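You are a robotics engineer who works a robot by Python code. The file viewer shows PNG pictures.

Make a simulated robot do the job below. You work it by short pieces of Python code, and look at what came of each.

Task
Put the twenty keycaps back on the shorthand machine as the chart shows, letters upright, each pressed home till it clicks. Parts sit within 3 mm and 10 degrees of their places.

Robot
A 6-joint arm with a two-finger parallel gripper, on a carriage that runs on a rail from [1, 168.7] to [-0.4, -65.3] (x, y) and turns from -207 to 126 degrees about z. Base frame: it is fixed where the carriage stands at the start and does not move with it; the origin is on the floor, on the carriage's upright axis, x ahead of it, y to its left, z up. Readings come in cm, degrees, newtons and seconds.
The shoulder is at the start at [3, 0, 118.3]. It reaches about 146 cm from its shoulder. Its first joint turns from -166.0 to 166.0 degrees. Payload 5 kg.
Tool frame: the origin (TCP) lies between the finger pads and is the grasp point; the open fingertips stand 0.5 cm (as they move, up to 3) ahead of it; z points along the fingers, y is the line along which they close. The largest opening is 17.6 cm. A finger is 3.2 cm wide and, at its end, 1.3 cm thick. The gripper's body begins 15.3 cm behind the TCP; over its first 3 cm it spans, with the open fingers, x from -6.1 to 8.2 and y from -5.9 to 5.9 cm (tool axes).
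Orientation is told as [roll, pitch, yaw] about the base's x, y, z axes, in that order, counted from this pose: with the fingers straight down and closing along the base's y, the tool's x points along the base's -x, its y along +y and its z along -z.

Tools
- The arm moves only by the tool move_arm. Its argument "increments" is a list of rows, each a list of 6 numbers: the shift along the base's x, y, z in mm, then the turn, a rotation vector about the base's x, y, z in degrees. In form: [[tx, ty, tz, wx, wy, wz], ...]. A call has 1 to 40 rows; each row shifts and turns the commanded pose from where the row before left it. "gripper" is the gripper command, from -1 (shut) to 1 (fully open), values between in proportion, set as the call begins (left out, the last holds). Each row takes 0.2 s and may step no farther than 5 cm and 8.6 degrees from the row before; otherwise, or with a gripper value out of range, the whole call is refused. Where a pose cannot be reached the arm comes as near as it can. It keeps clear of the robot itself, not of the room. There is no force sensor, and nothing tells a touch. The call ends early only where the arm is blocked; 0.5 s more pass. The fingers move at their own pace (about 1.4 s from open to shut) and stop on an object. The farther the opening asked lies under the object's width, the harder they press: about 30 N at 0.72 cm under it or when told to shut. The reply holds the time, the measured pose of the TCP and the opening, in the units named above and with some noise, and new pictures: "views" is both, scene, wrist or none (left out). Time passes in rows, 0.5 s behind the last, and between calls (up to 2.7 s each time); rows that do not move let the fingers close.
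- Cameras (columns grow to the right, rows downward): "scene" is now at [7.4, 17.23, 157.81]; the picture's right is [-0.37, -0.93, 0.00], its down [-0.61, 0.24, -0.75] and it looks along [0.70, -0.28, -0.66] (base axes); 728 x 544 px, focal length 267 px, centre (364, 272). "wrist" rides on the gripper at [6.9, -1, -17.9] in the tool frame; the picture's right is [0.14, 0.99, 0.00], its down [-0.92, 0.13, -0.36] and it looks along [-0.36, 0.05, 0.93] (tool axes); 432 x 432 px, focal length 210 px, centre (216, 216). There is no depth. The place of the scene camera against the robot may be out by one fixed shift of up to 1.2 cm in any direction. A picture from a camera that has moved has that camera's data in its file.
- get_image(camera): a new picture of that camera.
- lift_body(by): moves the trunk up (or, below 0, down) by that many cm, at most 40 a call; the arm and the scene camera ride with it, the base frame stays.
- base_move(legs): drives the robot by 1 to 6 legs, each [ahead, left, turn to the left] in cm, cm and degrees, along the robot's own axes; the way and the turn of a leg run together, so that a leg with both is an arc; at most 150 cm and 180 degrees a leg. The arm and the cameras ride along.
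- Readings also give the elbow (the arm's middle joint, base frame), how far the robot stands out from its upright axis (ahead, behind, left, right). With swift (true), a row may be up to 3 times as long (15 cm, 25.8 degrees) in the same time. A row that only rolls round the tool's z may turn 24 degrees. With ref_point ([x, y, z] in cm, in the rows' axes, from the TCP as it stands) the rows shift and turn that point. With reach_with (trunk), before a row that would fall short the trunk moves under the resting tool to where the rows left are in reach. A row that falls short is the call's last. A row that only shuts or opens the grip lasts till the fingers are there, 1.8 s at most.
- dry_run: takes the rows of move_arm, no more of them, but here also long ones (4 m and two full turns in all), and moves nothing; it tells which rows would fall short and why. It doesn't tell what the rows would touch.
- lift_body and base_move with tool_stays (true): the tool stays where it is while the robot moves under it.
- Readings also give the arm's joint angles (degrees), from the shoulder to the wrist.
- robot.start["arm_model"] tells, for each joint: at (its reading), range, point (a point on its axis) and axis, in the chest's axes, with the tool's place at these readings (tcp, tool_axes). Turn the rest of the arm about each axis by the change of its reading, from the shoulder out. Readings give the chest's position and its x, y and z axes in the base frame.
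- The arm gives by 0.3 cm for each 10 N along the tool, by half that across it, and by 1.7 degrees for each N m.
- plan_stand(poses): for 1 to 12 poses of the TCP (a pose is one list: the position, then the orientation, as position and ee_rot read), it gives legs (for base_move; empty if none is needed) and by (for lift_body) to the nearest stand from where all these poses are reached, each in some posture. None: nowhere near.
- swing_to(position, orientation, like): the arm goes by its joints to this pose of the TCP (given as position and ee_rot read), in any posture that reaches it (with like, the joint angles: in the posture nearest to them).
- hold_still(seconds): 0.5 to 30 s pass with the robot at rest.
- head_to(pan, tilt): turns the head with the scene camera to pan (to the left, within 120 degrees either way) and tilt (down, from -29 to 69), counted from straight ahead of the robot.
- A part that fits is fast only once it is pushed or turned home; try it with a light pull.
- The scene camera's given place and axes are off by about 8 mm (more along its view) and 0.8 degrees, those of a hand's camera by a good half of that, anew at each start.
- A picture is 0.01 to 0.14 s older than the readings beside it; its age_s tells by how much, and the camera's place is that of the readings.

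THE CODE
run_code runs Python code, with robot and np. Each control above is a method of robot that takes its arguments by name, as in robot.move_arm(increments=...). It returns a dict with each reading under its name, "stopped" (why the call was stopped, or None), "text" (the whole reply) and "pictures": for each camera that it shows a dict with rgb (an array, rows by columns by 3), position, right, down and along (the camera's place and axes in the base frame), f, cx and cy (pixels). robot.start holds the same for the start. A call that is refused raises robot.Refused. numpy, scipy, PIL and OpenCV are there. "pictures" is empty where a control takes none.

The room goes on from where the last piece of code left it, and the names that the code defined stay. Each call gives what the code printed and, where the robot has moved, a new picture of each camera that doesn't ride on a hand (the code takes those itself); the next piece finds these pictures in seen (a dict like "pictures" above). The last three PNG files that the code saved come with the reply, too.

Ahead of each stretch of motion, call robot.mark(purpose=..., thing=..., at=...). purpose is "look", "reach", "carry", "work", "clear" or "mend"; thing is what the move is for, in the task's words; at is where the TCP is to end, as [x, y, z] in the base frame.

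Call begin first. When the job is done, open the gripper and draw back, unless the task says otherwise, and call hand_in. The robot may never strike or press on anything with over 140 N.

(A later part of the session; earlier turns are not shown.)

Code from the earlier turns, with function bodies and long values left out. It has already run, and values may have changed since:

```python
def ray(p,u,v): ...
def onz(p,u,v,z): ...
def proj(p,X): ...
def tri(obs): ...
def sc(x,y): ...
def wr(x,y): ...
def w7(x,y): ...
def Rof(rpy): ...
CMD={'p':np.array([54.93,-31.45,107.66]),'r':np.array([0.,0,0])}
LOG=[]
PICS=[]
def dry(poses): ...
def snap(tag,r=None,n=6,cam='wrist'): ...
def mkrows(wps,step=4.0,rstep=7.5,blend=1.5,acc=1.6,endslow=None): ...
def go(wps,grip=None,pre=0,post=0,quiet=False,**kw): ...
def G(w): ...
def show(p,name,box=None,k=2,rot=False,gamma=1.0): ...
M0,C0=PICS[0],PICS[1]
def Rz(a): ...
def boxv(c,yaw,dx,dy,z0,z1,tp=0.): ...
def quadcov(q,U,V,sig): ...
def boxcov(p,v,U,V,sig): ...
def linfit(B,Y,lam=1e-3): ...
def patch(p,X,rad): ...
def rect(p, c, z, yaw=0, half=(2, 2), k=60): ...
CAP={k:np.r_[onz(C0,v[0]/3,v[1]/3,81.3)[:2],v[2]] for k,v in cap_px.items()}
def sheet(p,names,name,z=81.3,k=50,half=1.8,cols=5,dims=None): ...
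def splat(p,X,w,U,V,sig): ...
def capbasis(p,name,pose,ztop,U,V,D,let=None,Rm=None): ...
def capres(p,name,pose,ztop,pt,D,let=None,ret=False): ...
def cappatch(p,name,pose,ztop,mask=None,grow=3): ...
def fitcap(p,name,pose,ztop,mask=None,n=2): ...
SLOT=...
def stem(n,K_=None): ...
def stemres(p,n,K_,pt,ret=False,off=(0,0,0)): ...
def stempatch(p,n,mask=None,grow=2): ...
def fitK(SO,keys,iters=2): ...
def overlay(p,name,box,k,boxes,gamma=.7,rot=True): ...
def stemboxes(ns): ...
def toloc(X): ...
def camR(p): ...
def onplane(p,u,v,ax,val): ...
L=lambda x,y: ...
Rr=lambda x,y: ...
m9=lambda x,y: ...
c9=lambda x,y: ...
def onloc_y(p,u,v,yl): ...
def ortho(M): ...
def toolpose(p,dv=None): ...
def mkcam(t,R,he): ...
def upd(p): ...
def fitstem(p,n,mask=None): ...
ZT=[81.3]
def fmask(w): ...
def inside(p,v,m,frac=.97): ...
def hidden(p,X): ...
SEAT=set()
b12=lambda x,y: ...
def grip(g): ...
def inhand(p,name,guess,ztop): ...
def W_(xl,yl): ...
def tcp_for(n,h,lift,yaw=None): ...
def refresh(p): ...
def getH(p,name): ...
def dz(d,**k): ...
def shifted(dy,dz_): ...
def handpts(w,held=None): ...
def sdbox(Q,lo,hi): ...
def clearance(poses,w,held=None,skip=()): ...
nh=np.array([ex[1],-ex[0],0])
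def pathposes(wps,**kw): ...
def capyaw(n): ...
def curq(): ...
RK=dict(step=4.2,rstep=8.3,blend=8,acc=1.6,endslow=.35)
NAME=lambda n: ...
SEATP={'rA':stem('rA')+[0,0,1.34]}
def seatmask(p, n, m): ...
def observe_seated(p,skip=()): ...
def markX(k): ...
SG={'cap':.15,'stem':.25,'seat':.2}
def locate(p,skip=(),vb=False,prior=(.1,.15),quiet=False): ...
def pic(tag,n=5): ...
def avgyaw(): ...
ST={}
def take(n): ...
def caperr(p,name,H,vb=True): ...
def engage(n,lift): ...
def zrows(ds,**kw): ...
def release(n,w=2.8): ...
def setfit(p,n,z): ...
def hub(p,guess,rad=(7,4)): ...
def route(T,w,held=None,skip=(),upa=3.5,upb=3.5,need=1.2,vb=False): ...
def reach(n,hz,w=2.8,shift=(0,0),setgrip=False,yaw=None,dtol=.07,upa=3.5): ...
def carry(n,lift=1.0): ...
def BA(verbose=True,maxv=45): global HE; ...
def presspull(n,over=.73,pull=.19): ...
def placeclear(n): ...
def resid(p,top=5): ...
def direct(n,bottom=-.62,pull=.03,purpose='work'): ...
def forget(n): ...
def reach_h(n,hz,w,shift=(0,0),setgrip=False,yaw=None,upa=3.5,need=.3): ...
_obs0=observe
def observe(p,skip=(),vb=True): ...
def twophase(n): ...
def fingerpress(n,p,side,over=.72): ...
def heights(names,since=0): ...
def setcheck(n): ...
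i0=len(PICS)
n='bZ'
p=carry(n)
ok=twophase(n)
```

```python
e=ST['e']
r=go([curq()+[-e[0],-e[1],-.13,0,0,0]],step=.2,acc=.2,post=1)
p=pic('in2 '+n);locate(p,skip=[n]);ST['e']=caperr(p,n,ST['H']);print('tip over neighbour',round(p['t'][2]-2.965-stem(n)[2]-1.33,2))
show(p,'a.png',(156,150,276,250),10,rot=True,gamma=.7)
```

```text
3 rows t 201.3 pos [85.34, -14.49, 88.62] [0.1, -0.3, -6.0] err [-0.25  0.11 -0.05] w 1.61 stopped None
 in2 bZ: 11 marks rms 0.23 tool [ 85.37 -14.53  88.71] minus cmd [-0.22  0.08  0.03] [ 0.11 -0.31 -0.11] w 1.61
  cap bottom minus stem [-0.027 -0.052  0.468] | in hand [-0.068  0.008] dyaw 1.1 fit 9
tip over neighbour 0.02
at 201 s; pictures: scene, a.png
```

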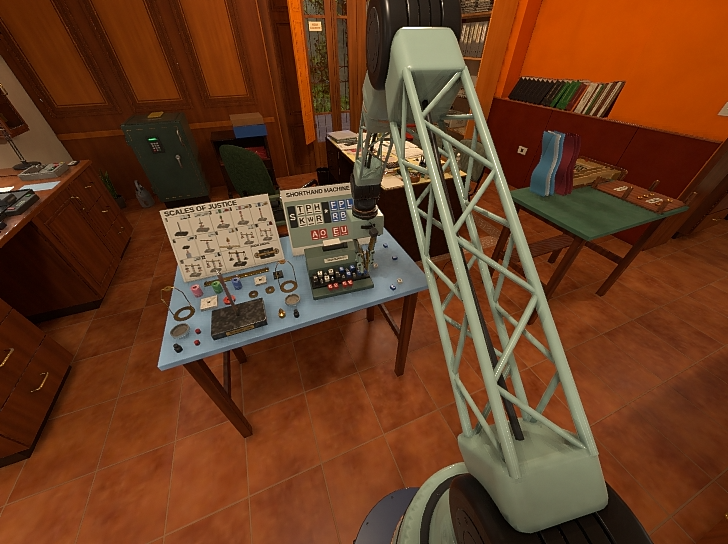

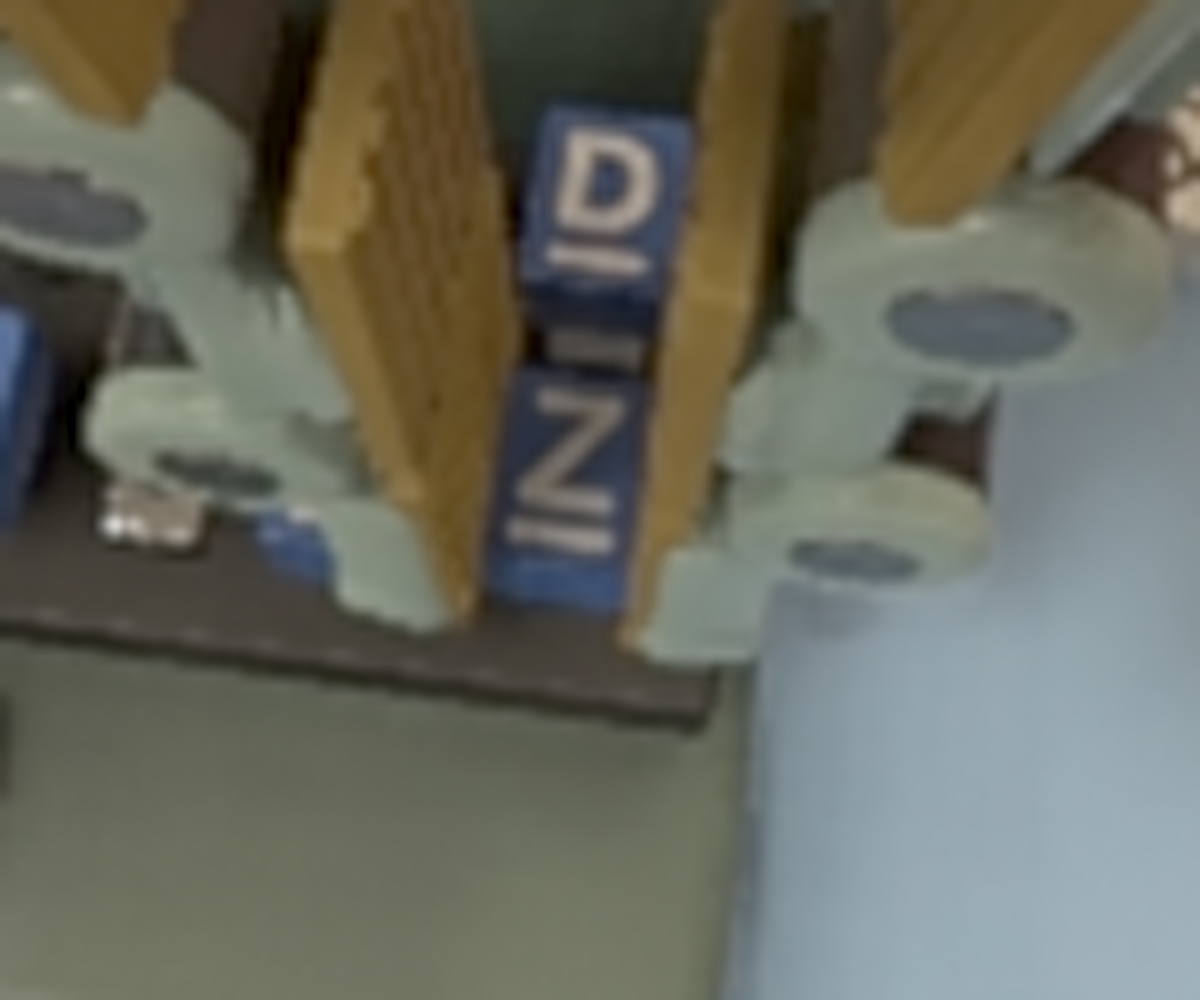

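```python
def finish(n,p):
    side=(p['t']-stem(n))[:2]
    r=grip(G(2.2));r=zrows([.28,.22])
    p=pic('up '+n);locate(p,skip=[n],quiet=True);d=setfit(p,n,1.44);del SEATP[n]
    assert abs(d[0])<.2 and abs(d[1])<.12 and abs(d[2])<6,'cap askew'
    return fingerpress(n,p,side)
def twophase(n):
    H=ST['H'];lift=2.97-H[2]+.05
    p=engage(n,lift)
    if ST['e'][2]>lift+.07 and ST['e'][2]>.47:
        e=ST['e'];z=e[2];r=go([curq()+[-e[0],-e[1],lift-e[2],0,0,0]],step=.2,acc=.2,post=1,quiet=True)
        p=pic('in2 '+n);locate(p,skip=[n]);ST['e']=caperr(p,n,ST['H'])
    assert ST['e'][2]<.52,'not on the blade'
    assert np.abs(ST['e'][:2]).max()<.14,'off the axis'
    return finish(n,p)
ok=finish(n,p);print(ok)
heights(sorted(SEAT),since=i0)
show(PICS[-2],'a.png',(36,130,396,290),4,rot=True,gamma=.8)
```

```text
grip t 202.1 w 2.2 [85.34, -14.49, 88.63] None
  on stem: off [ 0.01  0.   -1.28] fit 9
grip t 203.7 w 0.0 [85.53, -14.37, 89.08] None
  pressed: tcp over plate 4.042 load 23 N side [0.06 0.1 ] roll/pitch [ 0.05 -0.42] marks 12
True
heights over seat: bB 0.00; bD -0.03; bF -0.04; rA 0.02; rE -0.00; rO 0.01; wH 0.01; wT -0.01; wW -0.00
at 205 s; pictures: scene, a.png
```

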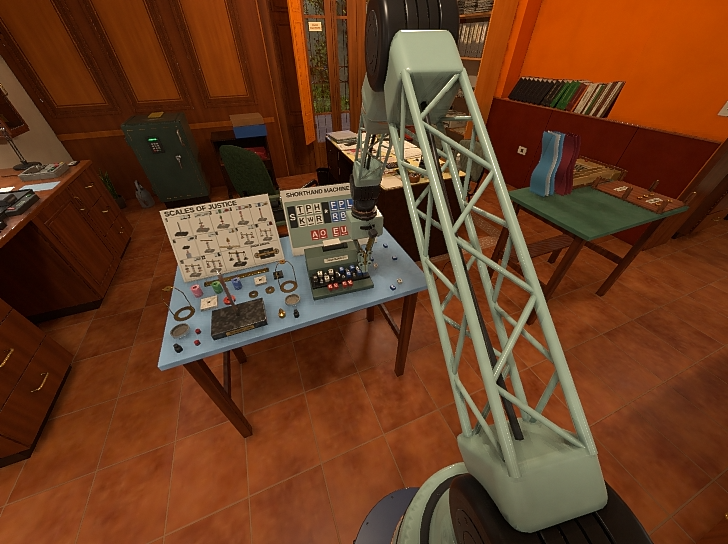

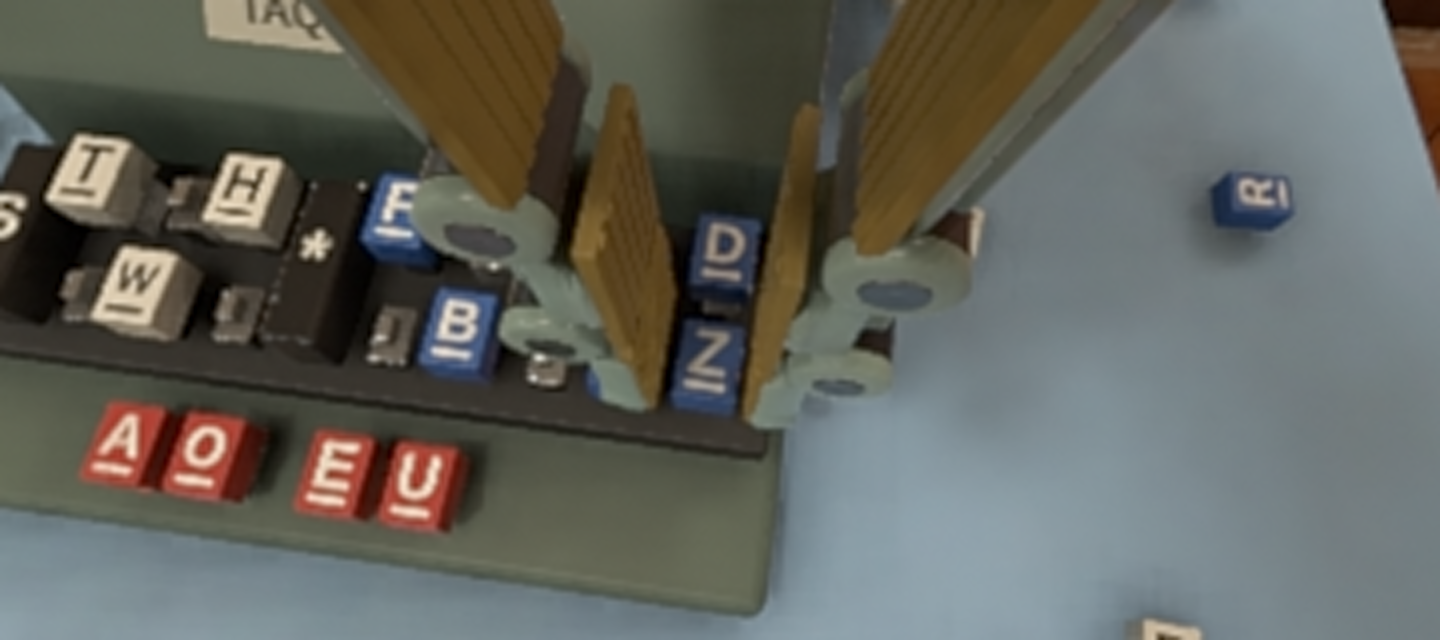

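```python
X,e=tri([(C0,551/3,980/3),(PICS[2],461/3,941/3)]);X0,e0=tri([(C0,557/3,905/3),(PICS[2],492/3,857/3)])
print(X,e,X0,e0,'lean',np.degrees(np.arctan2((X-X0)@nh,X[2]-X0[2])))
lean=np.degrees(np.arctan2((X-X0)@nh,X[2]-X0[2]))
assert lean>11
i0=len(PICS)
n='bG';p=reach(n,2.68,shift=(-.12,0),setgrip=True,upa=4.5);H=take(n);p=carry(n)
assert np.abs(ST['e'][:2]).max()<.3 and p['nm']>=5 and setcheck(n)
ok=twophase(n);print(ok)
heights(sorted(SEAT),since=i0)
show(PICS[-2],'a.png',(36,130,396,290),4,rot=True,gamma=.8)
```

```text
[105.46480057 -30.609918    88.51035185] [array([0.4, 0.5]), array([-0.4, -0.8])] [104.9831349  -30.72606663  84.83321006] [array([1.4, 1.4]), array([-1.5, -2.1])] lean 7.262274810239065
Traceback (most recent call last):
  File "code60", line 5, in <module>
    assert lean>11
           ^^^^^^^
AssertionError
at 205 s; pictures: none, as the robot has not moved
```

```python
X0,e0=tri([(C0,557/3,905/3),(M0,148/3,886/3)]);X,e=tri([(C0,811/3,990/3),(M0,389/3,975/3)])
print(X0,e0,X,e,'lean',np.degrees(np.arctan2((X-X0)@nh,X[2]-X0[2])))
wf=np.linalg.norm(onz(*sc(745,508),80)-onz(*sc(165,600),80))
for z in(106,107,108):print(z,round(wf,1),round(np.linalg.norm(onz(*sc(693,72),z)-onz(*sc(68,143),z)),1),onz(*sc(693,72),z))
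```

```text
[109.51102218 -31.18826773  80.04287912] [array([-0. ,  0.3]), array([ 0.1, -0.3])] [111.70597234 -16.01608441  82.33008735] [array([0.1, 1.2]), array([ 0.2, -1.1])] lean 18.310027596042303
106 41.4 42.5 [125.21928111 -32.73428472 106.        ]
107 41.4 41.7 [122.94521662 -31.76990941 107.        ]
108 41.4 40.8 [120.67115213 -30.8055341  108.        ]
at 205 s; pictures: none, as the robot has not moved
```

```python
i0=len(PICS)
n='bG';p=reach(n,2.68,shift=(-.12,0),setgrip=True,upa=4.5);H=take(n);p=carry(n)
assert np.abs(ST['e'][:2]).max()<.3 and p['nm']>=5 and setcheck(n)
ok=twophase(n);print(ok)
heights(sorted(SEAT),since=i0)
show(PICS[-2],'a.png',(36,130,396,290),4,rot=True,gamma=.8)
```

```text
== bG clear [(1.7, 'chart'), (7.94, 'wP')]
 at bG: 5 marks rms 0.24 tool [104.18 -33.55  83.75] minus cmd [-0.19  0.04 -0.11] [ 0.11  0.15 -0.02] w 2.8
  off [-0.19  0.05 -0.13]
  corrected
grip t 209.5 w 0.8 [104.38, -33.57, 83.99] None
Traceback (most recent call last):
  File "code62", line 3, in <module>
    n='bG';p=reach(n,2.68,shift=(-.12,0),setgrip=True,upa=4.5);H=take(n);p=carry(n)
                                                                 ~~~~^^^
  File "code30", line 44, in take
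    r=grip(G(.7));assert 1.4<r['width']<1.7,r['width']
                         ^^^^^^^^^^^^^^^^^^
AssertionError: 0.8
at 210 s; pictures: scene
```

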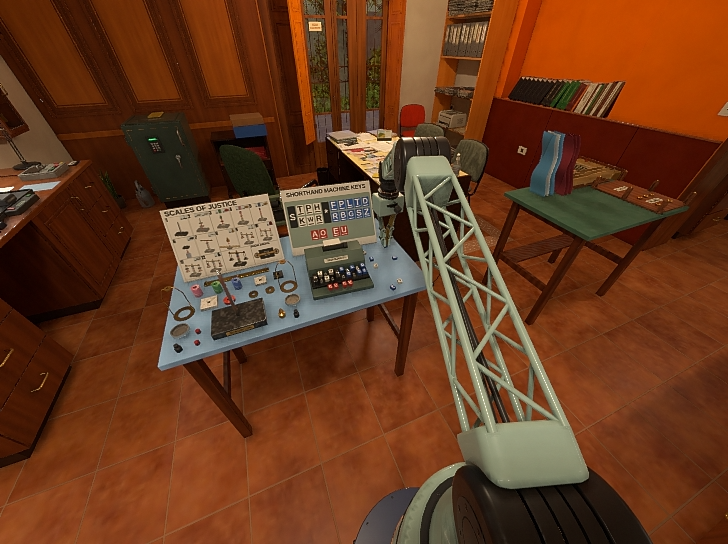

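```python
p=pic('miss '+n);locate(p,skip=[n],vb=True);print('hz',p['t'][2]-ZT[0],p['tcp'])
c=CAP[n]
overlay(p,'a.png',(156,150,276,250),10,[(boxv(c,c[2],2.1,1.6,ZT[0]-1.3,ZT[0]),(0,255,0))],gamma=.7)
show(p,'b.png',k=2,rot=True)
```

```text
bR [-0.01 -0.07  0.06] 9; wK [ 0.01 -0.1  -0.26] 15; wP [-0.03 -0.12  0.16] 9; bT [-0.01 -0.1   0.26] 7
 miss bG: 4 marks rms 0.12 tool [104.34 -33.48  84.05] minus cmd [-0.22  0.16  0.06] [-0.03  0.06 -0.04] w 0.8
hz 2.853236879968094 [104.38 -33.57  83.99]
at 210 s; pictures: a.png, b.png
```

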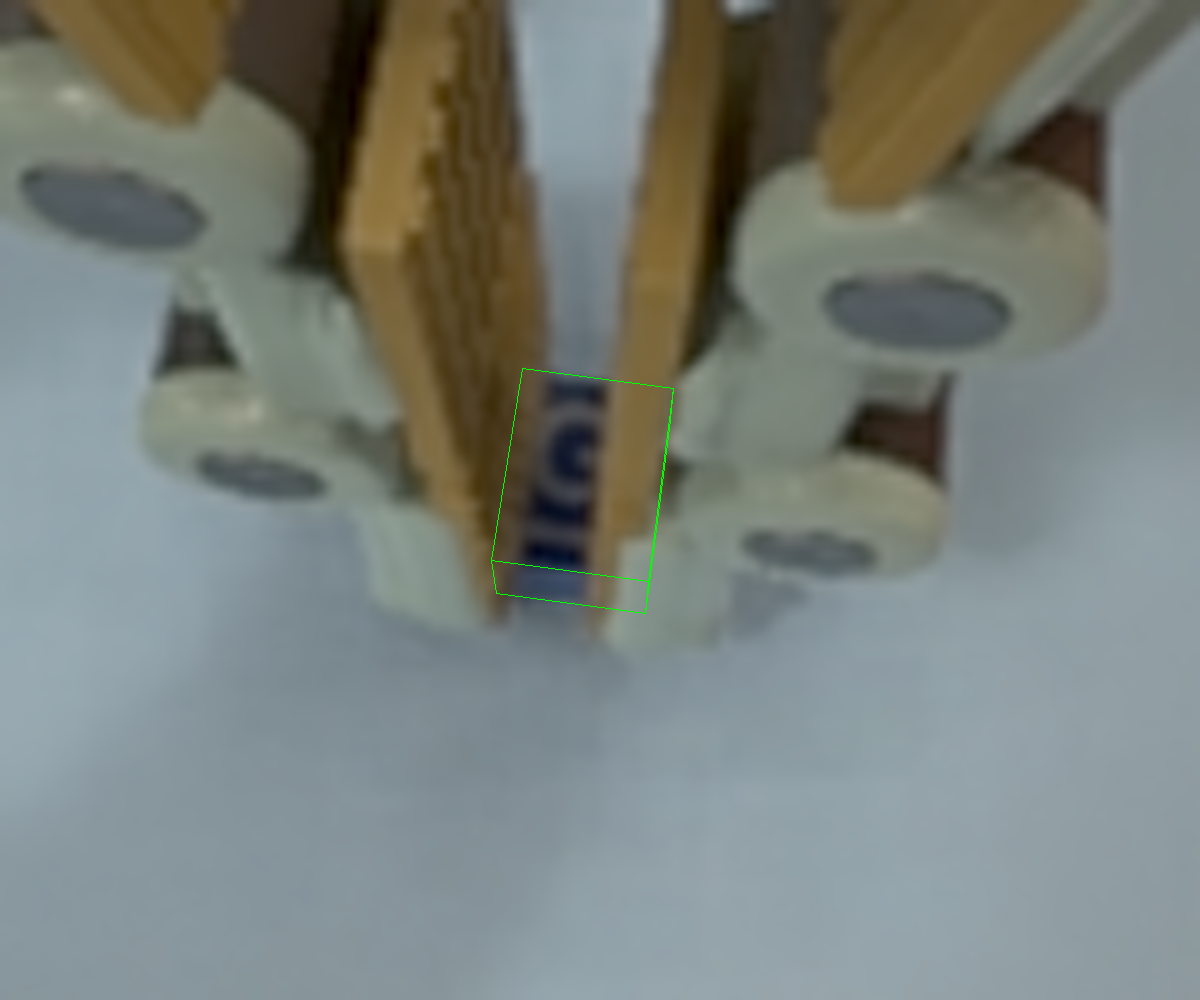

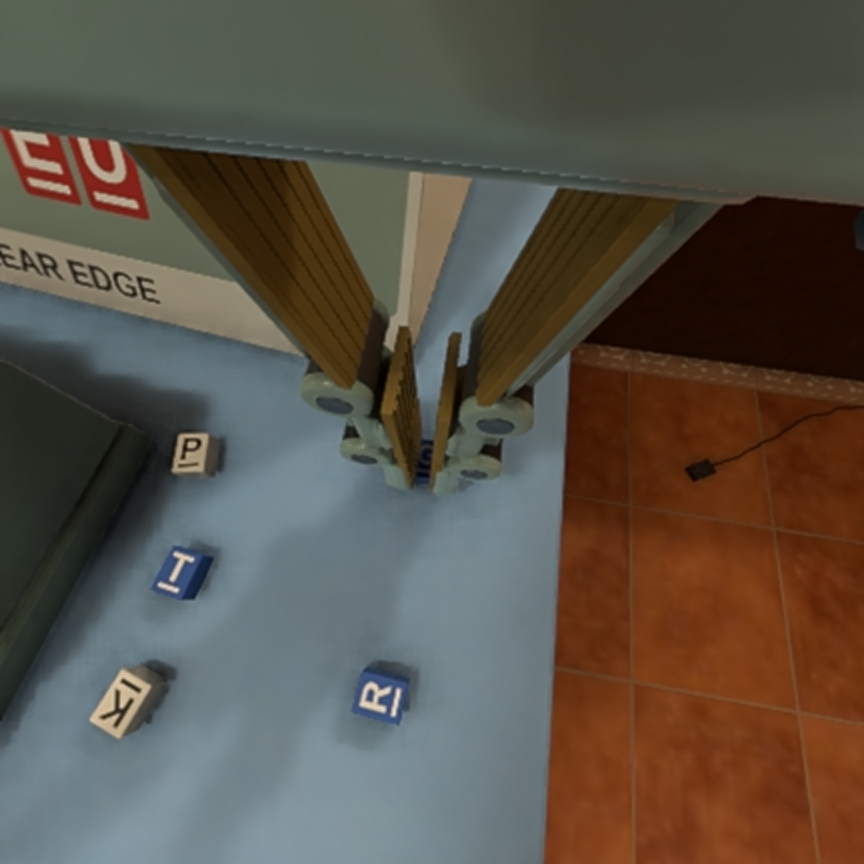

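```python
robot.mark(purpose='mend',thing=NAME(n),at=[float(c[0]-.1),float(c[1]),float(ZT[0]+2.65)])
r=grip(G(2.6))
def settle(n,p,xy,hz,lo,hi,yaw):
    for it in range(3):
        e=p['t']-[xy[0],xy[1],ZT[0]+hz];el=Rz(yaw).T@e;h=p['t'][2]-ZT[0];print('  off',np.round(el,2),'hz %.2f'%h)
        if lo<=h<=hi and abs(el[0])<.3 and abs(el[1])<.32:return p
        r=go([np.r_[CMD['p']-e,CMD['r']]],step=.5,acc=.5,quiet=True,post=1);print('  corrected')
        p=pic('at2 '+n);locate(p)
    raise Exception('height')
def reach(n,hz,w=2.8,shift=(0,0),setgrip=False,yaw=None,upa=3.5,lo=2.55,hi=2.75):
    avgyaw();c=CAP[n];yaw=capyaw(n) if yaw is None else yaw
    xy=c[:2]+(Rz(yaw)@[shift[0],shift[1],0])[:2]
    T=np.array([xy[0],xy[1],ZT[0]+hz+.02,0,0,yaw]);cl=clearance([T+[0,0,z,0,0,0] for z in(0,.5,1,2)],w,skip=[n]);print('==',n,'clear',cl[:2])
    assert cl[0][0]>.35
    wp=route(T,w,upa=upa,upb=4)
    robot.mark(purpose='reach',thing=NAME(n),at=[float(v) for v in T[:3]])
    r=go(wp,grip=G(w) if setgrip else None,quiet=True,post=1,**RK);assert not r['stopped'],r['text']
    p=pic('at '+n);locate(p)
    return settle(n,p,xy,hz,lo,hi,yaw)
p=pic('at2 '+n);locate(p,vb=True)
p=settle(n,p,c[:2]+[-.12,0],2.64,2.55,2.73,capyaw(n))
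H=take(n);p=carry(n)
assert np.abs(ST['e'][:2]).max()<.3 and p['nm']>=5 and setcheck(n)
ok=twophase(n);print(ok)
heights(sorted(SEAT),since=i0)
show(PICS[-2],'a.png',(36,130,396,290),4,rot=True,gamma=.8)
```

```text
grip t 210.3 w 2.59 [104.34, -33.5, 83.98] None
bR [-0.01 -0.07  0.03] 9; wK [ 0.   -0.1  -0.15] 14; wP [-0.03 -0.11  0.4 ] 9; bG [ 0.1  -0.05 -6.86] 15; bT [-0.01 -0.1   0.21] 7
 at2 bG: 5 marks rms 1.53 tool [104.3  -33.55  83.9 ] minus cmd [-0.26  0.09 -0.08] [ 0.3   0.02 -0.17] w 2.59
  off [-0.07  0.04  0.06] hz 2.70
grip t 211.1 w 0.58 [104.45, -33.47, 83.93] None
Traceback (most recent call last):
  File "code64", line 23, in <module>
    H=take(n);p=carry(n)
  File "code30", line 44, in take
    r=grip(G(.7));assert 1.4<r['width']<1.7,r['width']
                         ^^^^^^^^^^^^^^^^^^
AssertionError: 0.58
at 211 s; pictures: scene
```

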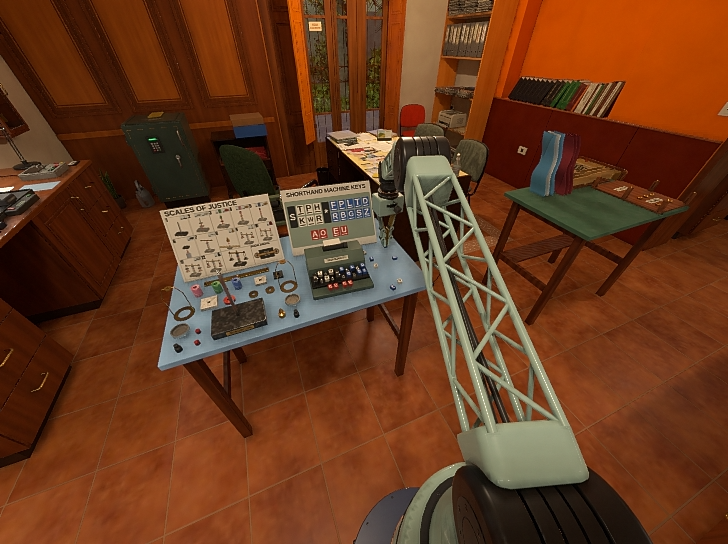

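```python
q=PICS[-1];locate(q,skip=[n],vb=True);print('hz',q['t'][2]-ZT[0])
x,e=fitcap(q,n,CAP[n],ZT[0],fmask(2.6));print(x,CAP[n],e)
overlay(q,'a.png',(156,150,276,250),10,[(boxv(x,x[2],2.1,1.6,ZT[0]-1.3,ZT[0]),(0,255,0))],gamma=.7)
p=pic('miss '+n);locate(p,skip=[n],vb=True);print('hz',p['t'][2]-ZT[0],p['tcp'])
overlay(p,'b.png',(156,150,276,250),10,[(boxv(x,x[2],2.1,1.6,ZT[0]-1.3,ZT[0]),(0,255,0))],gamma=.7)
```

```text
bR [-0.01  0.01  0.03] 9; wK [ 0.   -0.   -0.16] 14; wP [-0.01 -0.02  0.35] 9; bT [-0.01 -0.01  0.13] 7
 at2 bG: 4 marks rms 0.16 tool [104.34 -33.53  84.  ] minus cmd [-0.23  0.11  0.02] [-0.1   0.05 -0.05] w 2.59
hz 2.809111392498764
[104.63428605 -33.56424212  -5.94623224] [104.49556909 -33.59181596   1.11265351] 15.23538548133536
bR [ 0.04  0.1  -0.  ] 9; wK [ 0.05  0.1  -0.22] 14; wP [0.05 0.1  0.19] 9; bT [0.05 0.1  0.21] 7
 miss bG: 4 marks rms 0.11 tool [104.35 -33.4   84.01] minus cmd [-0.22  0.24  0.03] [ 0.01 -0.02 -0.05] w 0.58
hz 2.8137940474573213 [104.45 -33.47  83.93]
at 211 s; pictures: a.png, b.png
```

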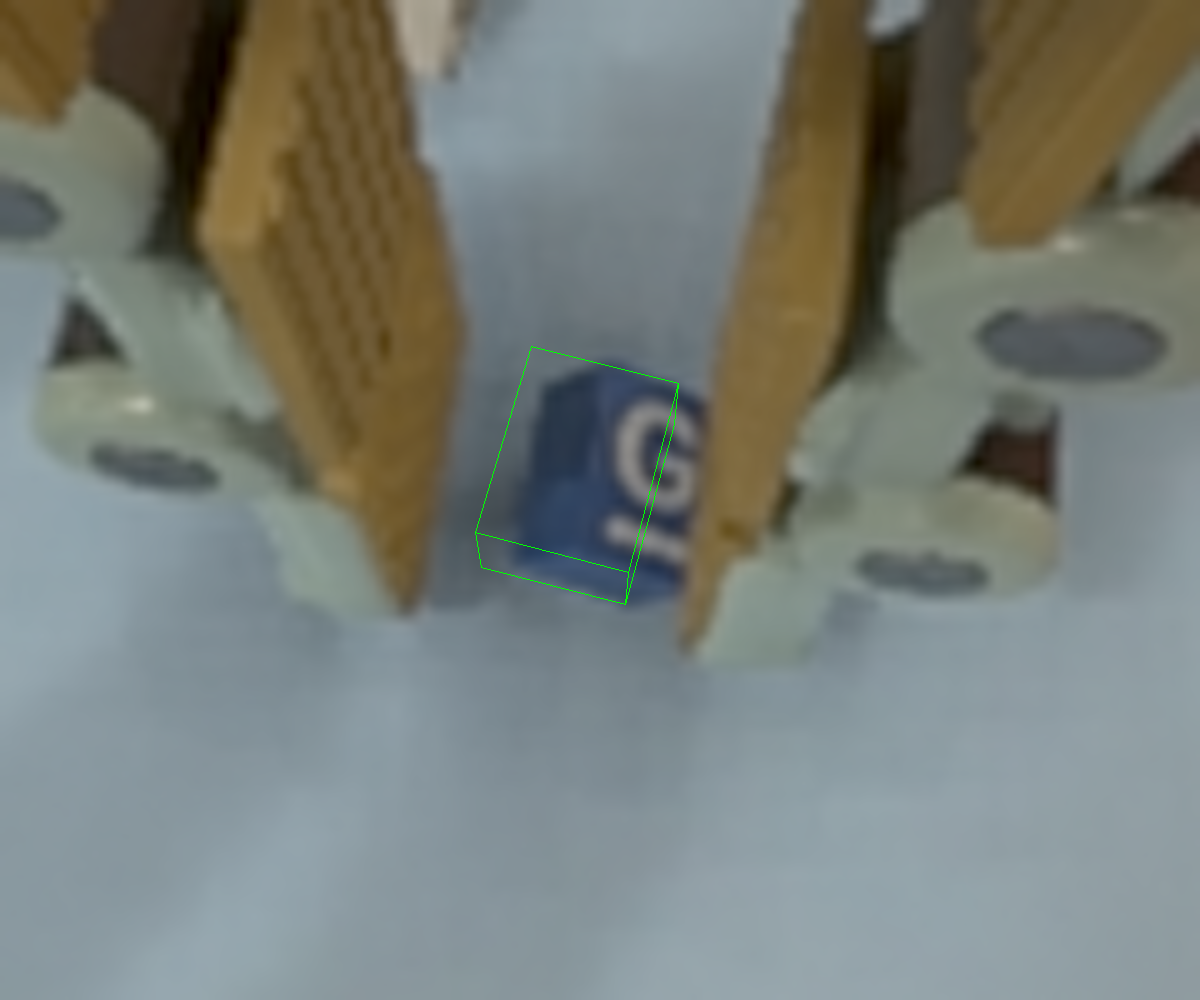

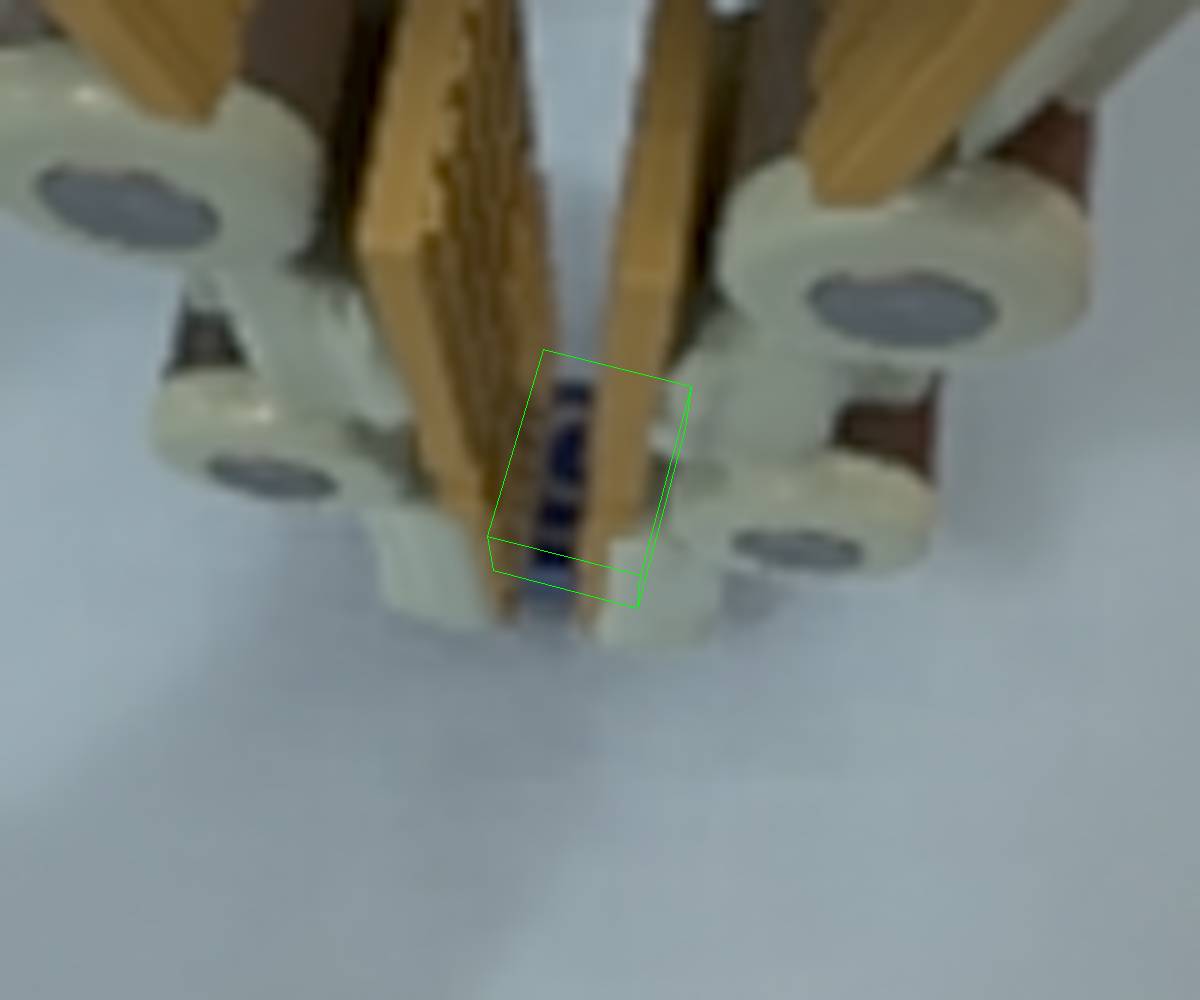

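```python
robot.mark(purpose='mend',thing=NAME(n),at=[float(c[0]-.1),float(c[1]),float(ZT[0]+2.62)])
r=zrows([.4,.4]);r=grip(G(2.8))
p=pic('look '+n);locate(p,skip=[n]);print('hz',p['t'][2]-ZT[0])
x,e=fitcap(p,n,CAP[n],ZT[0],fmask(2.8));print(x,CAP[n],e)
overlay(p,'a.png',(156,150,276,250),10,[(boxv(x,x[2],2.1,1.6,ZT[0]-1.3,ZT[0]),(0,255,0))],gamma=.7)
```

```text
grip t 212.4 w 2.79 [104.41, -33.52, 84.79] None
 look bG: 4 marks rms 0.21 tool [104.38 -33.57  84.78] minus cmd [-0.18  0.07 -0.  ] [-0.   -0.07 -0.08] w 2.79
hz 3.5841065152907277
[104.47636201 -33.39727845   1.62520281] [104.49556909 -33.59181596   1.11265351] 8.711137525567413
at 212 s; pictures: scene, a.png
```

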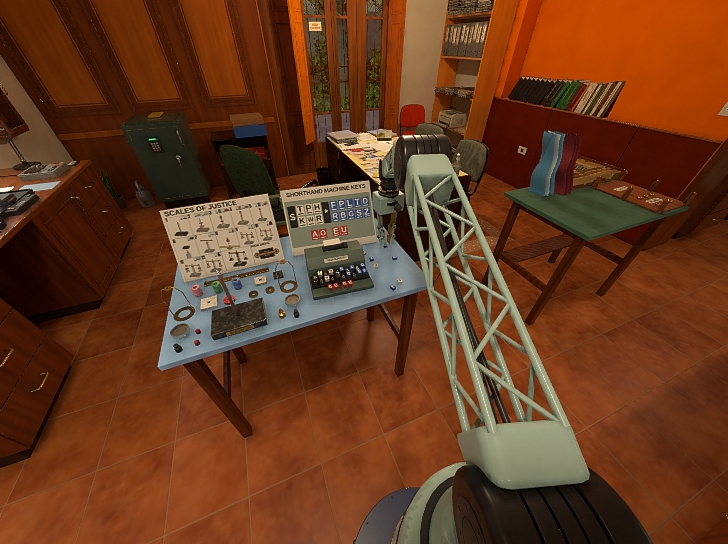

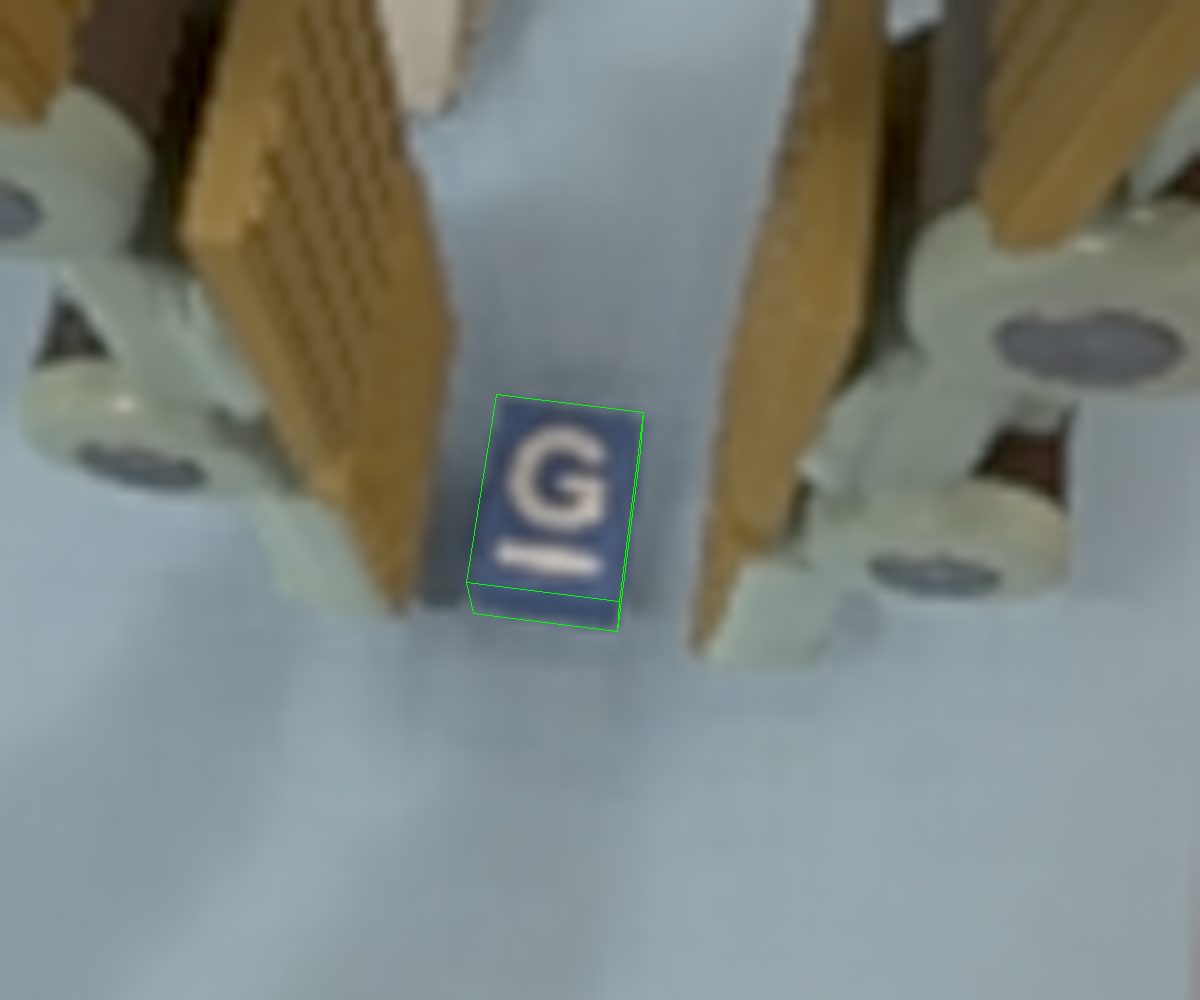

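```python
def moved(n,x):
    for q in PICS:q.get('obs',{}).pop(('cap',n),None);q.get('yaw',{}).pop(n,None)
    CAP[n]=np.array(x,float)
moved(n,x);c=CAP[n]
def settle(n,p,xy,hz,lo,hi,yaw):
    for it in range(4):
        assert p['rms']<1.3,'marks disagree'
        e=p['t']-[xy[0],xy[1],ZT[0]+hz];el=Rz(yaw).T@e;h=p['t'][2]-ZT[0];print('  off',np.round(el,2),'hz %.2f'%h)
        if lo<=h<=hi and abs(el[0])<.3 and abs(el[1])<.32:return p
        r=go([np.r_[CMD['p']-e,0,0,yaw]],step=.5,acc=.5,quiet=True,post=1);print('  corrected')
        p=pic('at2 '+n);locate(p)
    raise Exception('height')
p=settle(n,p,c[:2]+[-.12,0],2.62,2.54,2.70,capyaw(n))
H=take(n);p=carry(n)
assert np.abs(ST['e'][:2]).max()<.3 and p['nm']>=5 and setcheck(n)
ok=twophase(n);print(ok)
heights(sorted(SEAT),since=i0)
show(PICS[-2],'a.png',(36,130,396,290),4,rot=True,gamma=.8)
```

```text
off [ 0.02 -0.17  0.96] hz 3.58
  corrected
 at2 bG: 5 marks rms 0.25 tool [104.4  -33.44  83.89] minus cmd [-0.14  0.02  0.07] [-0.06 -0.05 -0.08] w 2.79
  off [ 0.04 -0.05  0.08] hz 2.70
grip t 214.4 w 0.6 [104.55, -33.39, 84.08] None
Traceback (most recent call last):
  File "code67", line 15, in <module>
    H=take(n);p=carry(n)
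  File "code30", line 44, in take
    r=grip(G(.7));assert 1.4<r['width']<1.7,r['width']
                         ^^^^^^^^^^^^^^^^^^
AssertionError: 0.6
at 214 s; pictures: scene
```

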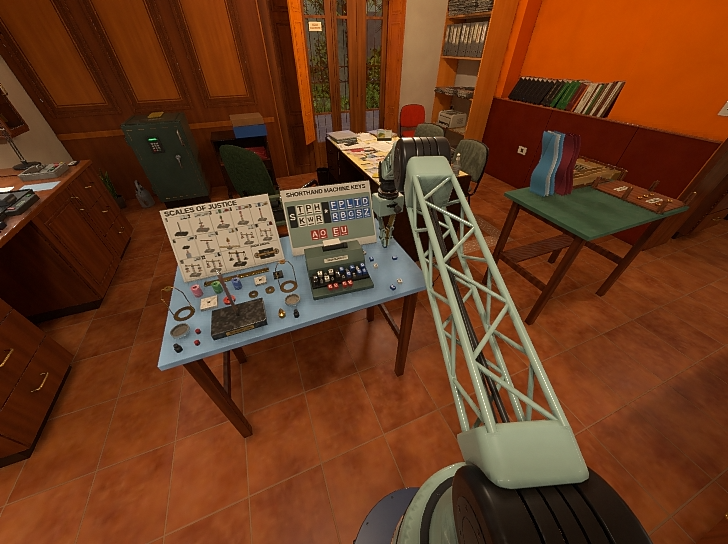

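```python
p=pic('miss '+n);locate(p,skip=[n]);print('hz',p['t'][2]-ZT[0])
show(p,'b.png',(156,150,276,250),8,rot=True,gamma=.7)
robot.mark(purpose='mend',thing=NAME(n),at=[float(c[0]-.1),float(c[1]),float(ZT[0]+2.55)])
r=zrows([.45,.45]);r=grip(G(2.8))
p=pic('look '+n);locate(p,skip=[n]);print('hz',p['t'][2]-ZT[0])
x,e=fitcap(p,n,CAP[n],ZT[0],fmask(2.8));print(x,CAP[n],e)
overlay(p,'a.png',(156,150,276,250),8,[(boxv(x,x[2],2.1,1.6,ZT[0]-1.3,ZT[0]),(0,255,0))],gamma=.7)
```

```text
miss bG: 4 marks rms 0.16 tool [104.39 -33.45  84.01] minus cmd [-0.15  0.01  0.19] [ 0.03 -0.02 -0.08] w 0.6
hz 2.809875481309618
grip t 216.0 w 2.83 [104.37, -33.29, 84.69] None
 look bG: 4 marks rms 0.18 tool [104.33 -33.32  84.74] minus cmd [-0.21  0.15  0.02] [-0.04 -0.05 -0.09] w 2.83
hz 3.5400841272619203
[104.47277439 -33.17954509   1.31973201] [104.47636201 -33.39727845   1.62520281] 7.982240539188322
at 216 s; pictures: scene, b.png, a.png
```

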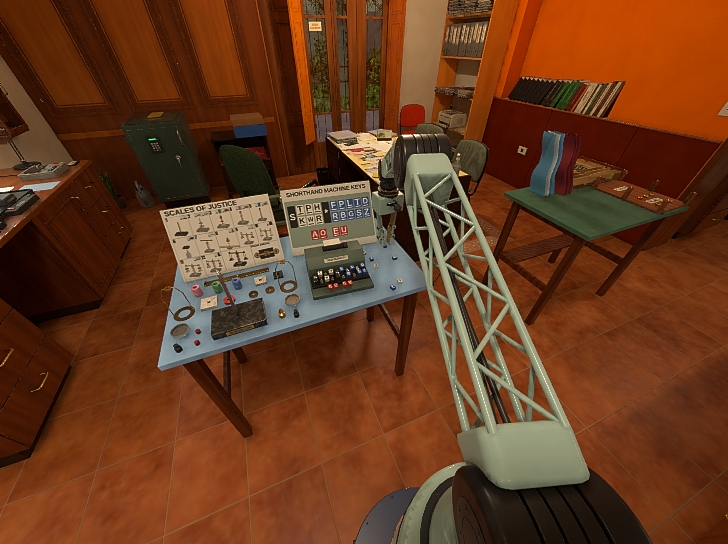

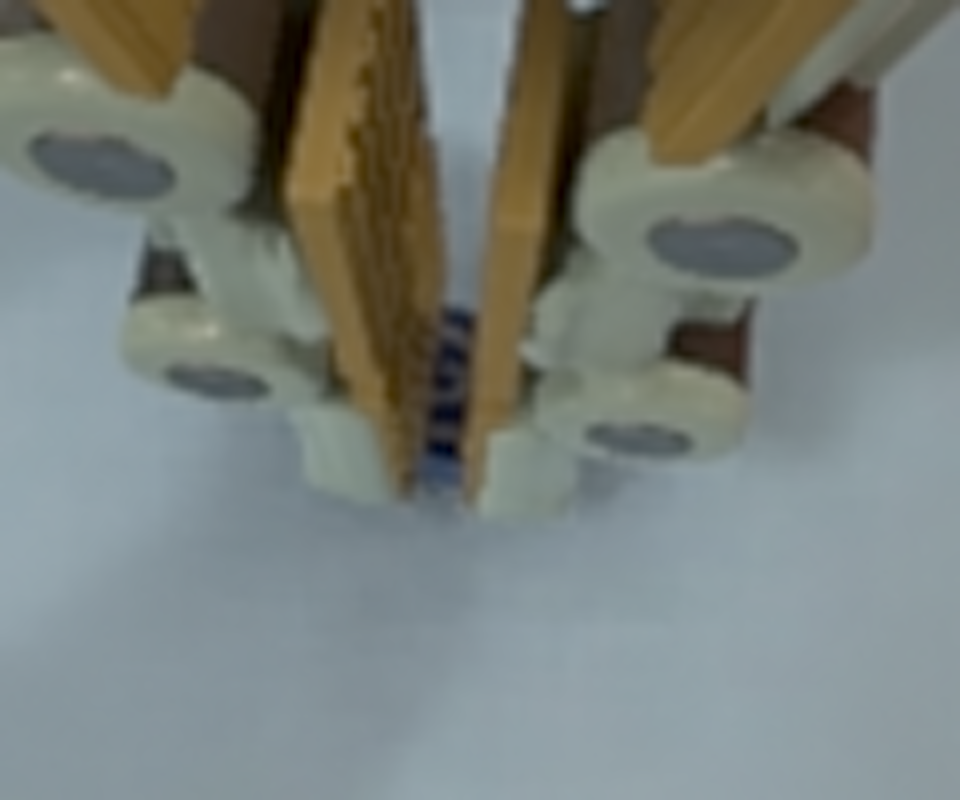

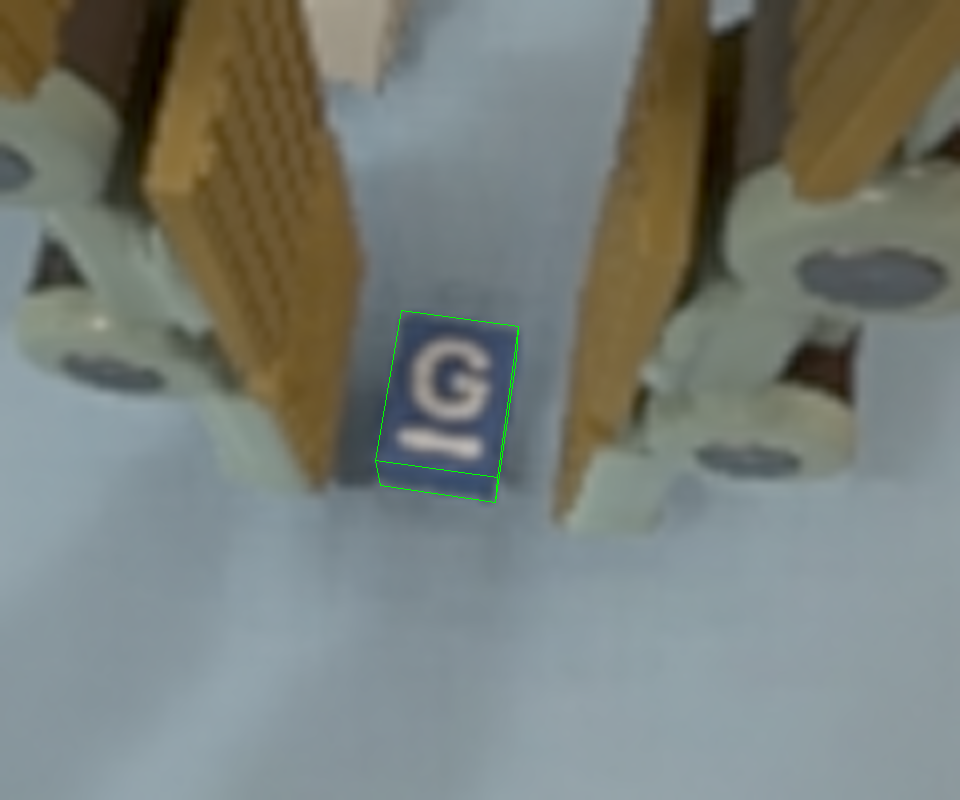

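```python
moved(n,x);c=CAP[n]
p=settle(n,p,c[:2]+[-.12,0],2.54,2.48,2.63,capyaw(n))
H=take(n);p=carry(n)
assert np.abs(ST['e'][:2]).max()<.3 and p['nm']>=5 and setcheck(n)
ok=twophase(n);print(ok)
heights(sorted(SEAT),since=i0)
show(PICS[-2],'a.png',(36,130,396,290),4,rot=True,gamma=.8)
```

```text
off [-0.02 -0.14  1.  ] hz 3.54
  corrected
 at2 bG: 5 marks rms 0.33 tool [104.41 -33.11  83.8 ] minus cmd [-0.15  0.21  0.08] [-0.08 -0.07  0.21] w 2.83
  off [0.06 0.06 0.06] hz 2.60
grip t 218.0 w 1.59 [104.49, -33.08, 83.78] None
 held bG: 4 marks rms 0.19 tool [104.41 -33.11  83.78] minus cmd [-0.15  0.22  0.06] [-0.11 -0.08  0.23] w 1.59
 in hand bG world [104.44 -33.08   2.74] tool [-0.03   0.036  2.589] dyaw 1.2 e 7.7
 grip depth 0.41
 over bG: 10 marks rms 0.23 tool [85.81 -9.88 89.22] minus cmd [-0.09  0.15 -0.05] [-0.17 -0.17  0.25] w 1.59
  cap bottom minus stem [-0.079  0.099  0.949] | in hand [-0.032  0.014] dyaw 1.6 fit 8
  at set clear [(-0.01, '@bB'), (-0.01, '@bS'), (0.46, '@bL'), (1.04, '@bP')]
 in bG: 10 marks rms 0.18 tool [85.89 -9.95 88.76] minus cmd [-0.09  0.17 -0.  ] [-0.2  -0.15  0.26] w 1.59
  cap bottom minus stem [0.001 0.025 0.481] | in hand [-0.032  0.013] dyaw 1.6 fit 8
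grip t 222.7 w 2.22 [85.9, -9.9, 88.66] None
  on stem: off [-0.   -0.02  0.41] fit 9
grip t 224.2 w 0.03 [86.04, -9.99, 89.26] None
  pressed: tcp over plate 4.043 load 23 N side [-0.12 -0.06] roll/pitch [-0.16 -0.11] marks 12
True
heights over seat: bL -0.03; rA 0.02; rO 0.01; wH 0.01; wT -0.00; wW 0.00
at 226 s; pictures: scene, a.png
```

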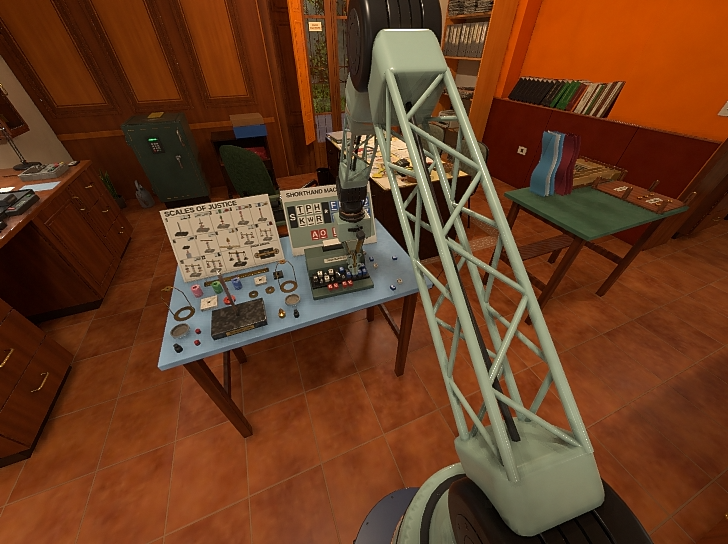

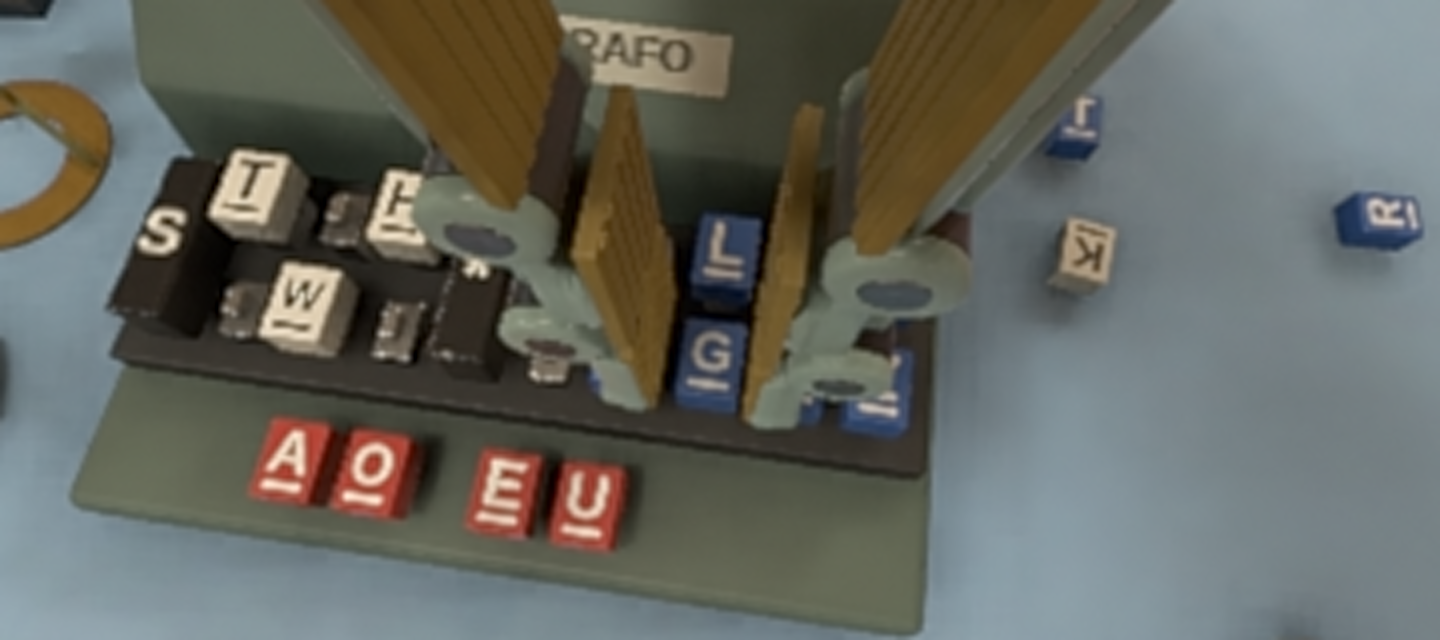

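```python
BA();avgyaw();n='wP';c=CAP[n];print(c,toloc([c[0],c[1],81]))
for yaw in(c[2],c[2]-90,c[2]+90):
    for off in(0,.4,.6):
      for w in ((2.0,2.4) if yaw==c[2] else (3.0,3.3)):
        xy=c[:2]+(Rz(c[2])@[0,-off if yaw!=c[2] else 0,0])[:2]
        print(round(yaw),off,w,clearance([np.array([xy[0],xy[1],ZT[0]+2.3+z,0,0,yaw]) for z in(0,1,2,4,6)],w,skip=[n])[:3])
```

```text
Traceback (most recent call last):
  File "code70", line 2, in <module>
    BA();avgyaw();n='wP';c=CAP[n];print(c,toloc([c[0],c[1],81]))
    ~~^^
  File "code41", line 39, in BA
    C=np.linalg.inv(o.jac.T@o.jac);sd=np.sqrt(np.diag(C))
numpy.linalg.LinAlgError: Singular matrix
at 226 s; pictures: none, as the robot has not moved
```

```python
for q in PICS:
    if q['tag']=='at bG': q['obs']={}
    if q['tag']=='at2 bG' and ('cap','bG') in q['obs']: q['tag']='at bG'
_BA=BA
def BA(**k):
    inv=np.linalg.inv;np.linalg.inv=lambda A:inv(A+1e-6*np.eye(len(A)))
    try:_BA(**k)
    finally:np.linalg.inv=inv
BA();avgyaw();n='wP';c=CAP[n];print(c,toloc([c[0],c[1],81]))
for yaw in(c[2],c[2]-90,c[2]+90):
    for off in((0,) if yaw==c[2] else (0,.4,.6)):
      for w in ((2.0,2.4) if yaw==c[2] else (3.0,3.3)):
        xy=c[:2]+(Rz(c[2])@[0,-off,0])[:2]
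        print(round(yaw),off,w,clearance([np.array([xy[0],xy[1],ZT[0]+2.3+z,0,0,yaw]) for z in(0,1,2,4,6)],w,skip=[n])[:3])
```

```text
HE [-0.447 -0.214  0.237  0.122 -0.437 -0.004] ztop 81.19 views 29 rms 0.36
{'x': 86.597, 'y': -3.275, 'yaw': -5.697, 'pitch': 2.252, 'dx0': 2.996, 'dx2': -3.996, 'z0': 84.889, 'z1': 84.384, 'z2': 83.062, 'cA': -1.81, 'cO': -0.808, 'cE': 0.796, 'cU': 1.793}
rA [ 0.01 -0.01  1.36] +-0.03; rE [ 0.   -0.01  1.35] +-0.03; rO [ 0.01 -0.01  1.36] +-0.04; bD [-0.   -0.01  1.33] +-0.02; bL [-0.   -0.03  1.33] +-0.02; wW [ 0.02 -0.    1.33] +-0.04; wH [ 0.01 -0.01  1.34] +-0.07; bS [-0.    0.02  1.34] +-0.02; wT [ 0.03 -0.01  1.33] +-0.06; bF [ 0.   -0.    1.34] +-0.15; bB [ 0.   -0.    1.34] +-0.10; rU [0.01 0.   1.35] +-0.10; bZ [-0.   -0.    1.34] +-0.15; bG [-0.   -0.    1.34] +-0.15
[102.89975239 -21.41987822  11.65994322] [ 18.02325511 -16.43743958  81.        ]
12 0 2.0 [(-0.75, 'body'), (0.24, 'base'), (3.16, 'bT')]
12 0 2.4 [(-0.86, 'body'), (0.05, 'base'), (3.12, 'roller')]
-78 0 3.0 [(0.98, 'base'), (1.2, 'body'), (1.81, 'bT')]
-78 0 3.3 [(0.97, 'base'), (1.22, 'body'), (1.66, 'bT')]
-78 0.4 3.0 [(1.38, 'base'), (1.6, 'body'), (1.81, 'bT')]
-78 0.4 3.3 [(1.37, 'base'), (1.61, 'body'), (1.66, 'bT')]
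-78 0.6 3.0 [(1.58, 'base'), (1.8, 'bT'), (1.8, 'body')]
-78 0.6 3.3 [(1.57, 'base'), (1.65, 'bT'), (1.81, 'body')]
102 0 3.0 [(0.98, 'base'), (1.2, 'body'), (1.81, 'bT')]
102 0 3.3 [(0.97, 'base'), (1.22, 'body'), (1.66, 'bT')]
102 0.4 3.0 [(1.38, 'base'), (1.6, 'body'), (1.81, 'bT')]
102 0.4 3.3 [(1.37, 'base'), (1.61, 'body'), (1.66, 'bT')]
102 0.6 3.0 [(1.58, 'base'), (1.8, 'bT'), (1.8, 'body')]
102 0.6 3.3 [(1.57, 'base'), (1.65, 'bT'), (1.81, 'body')]
at 226 s; pictures: none, as the robot has not moved
```

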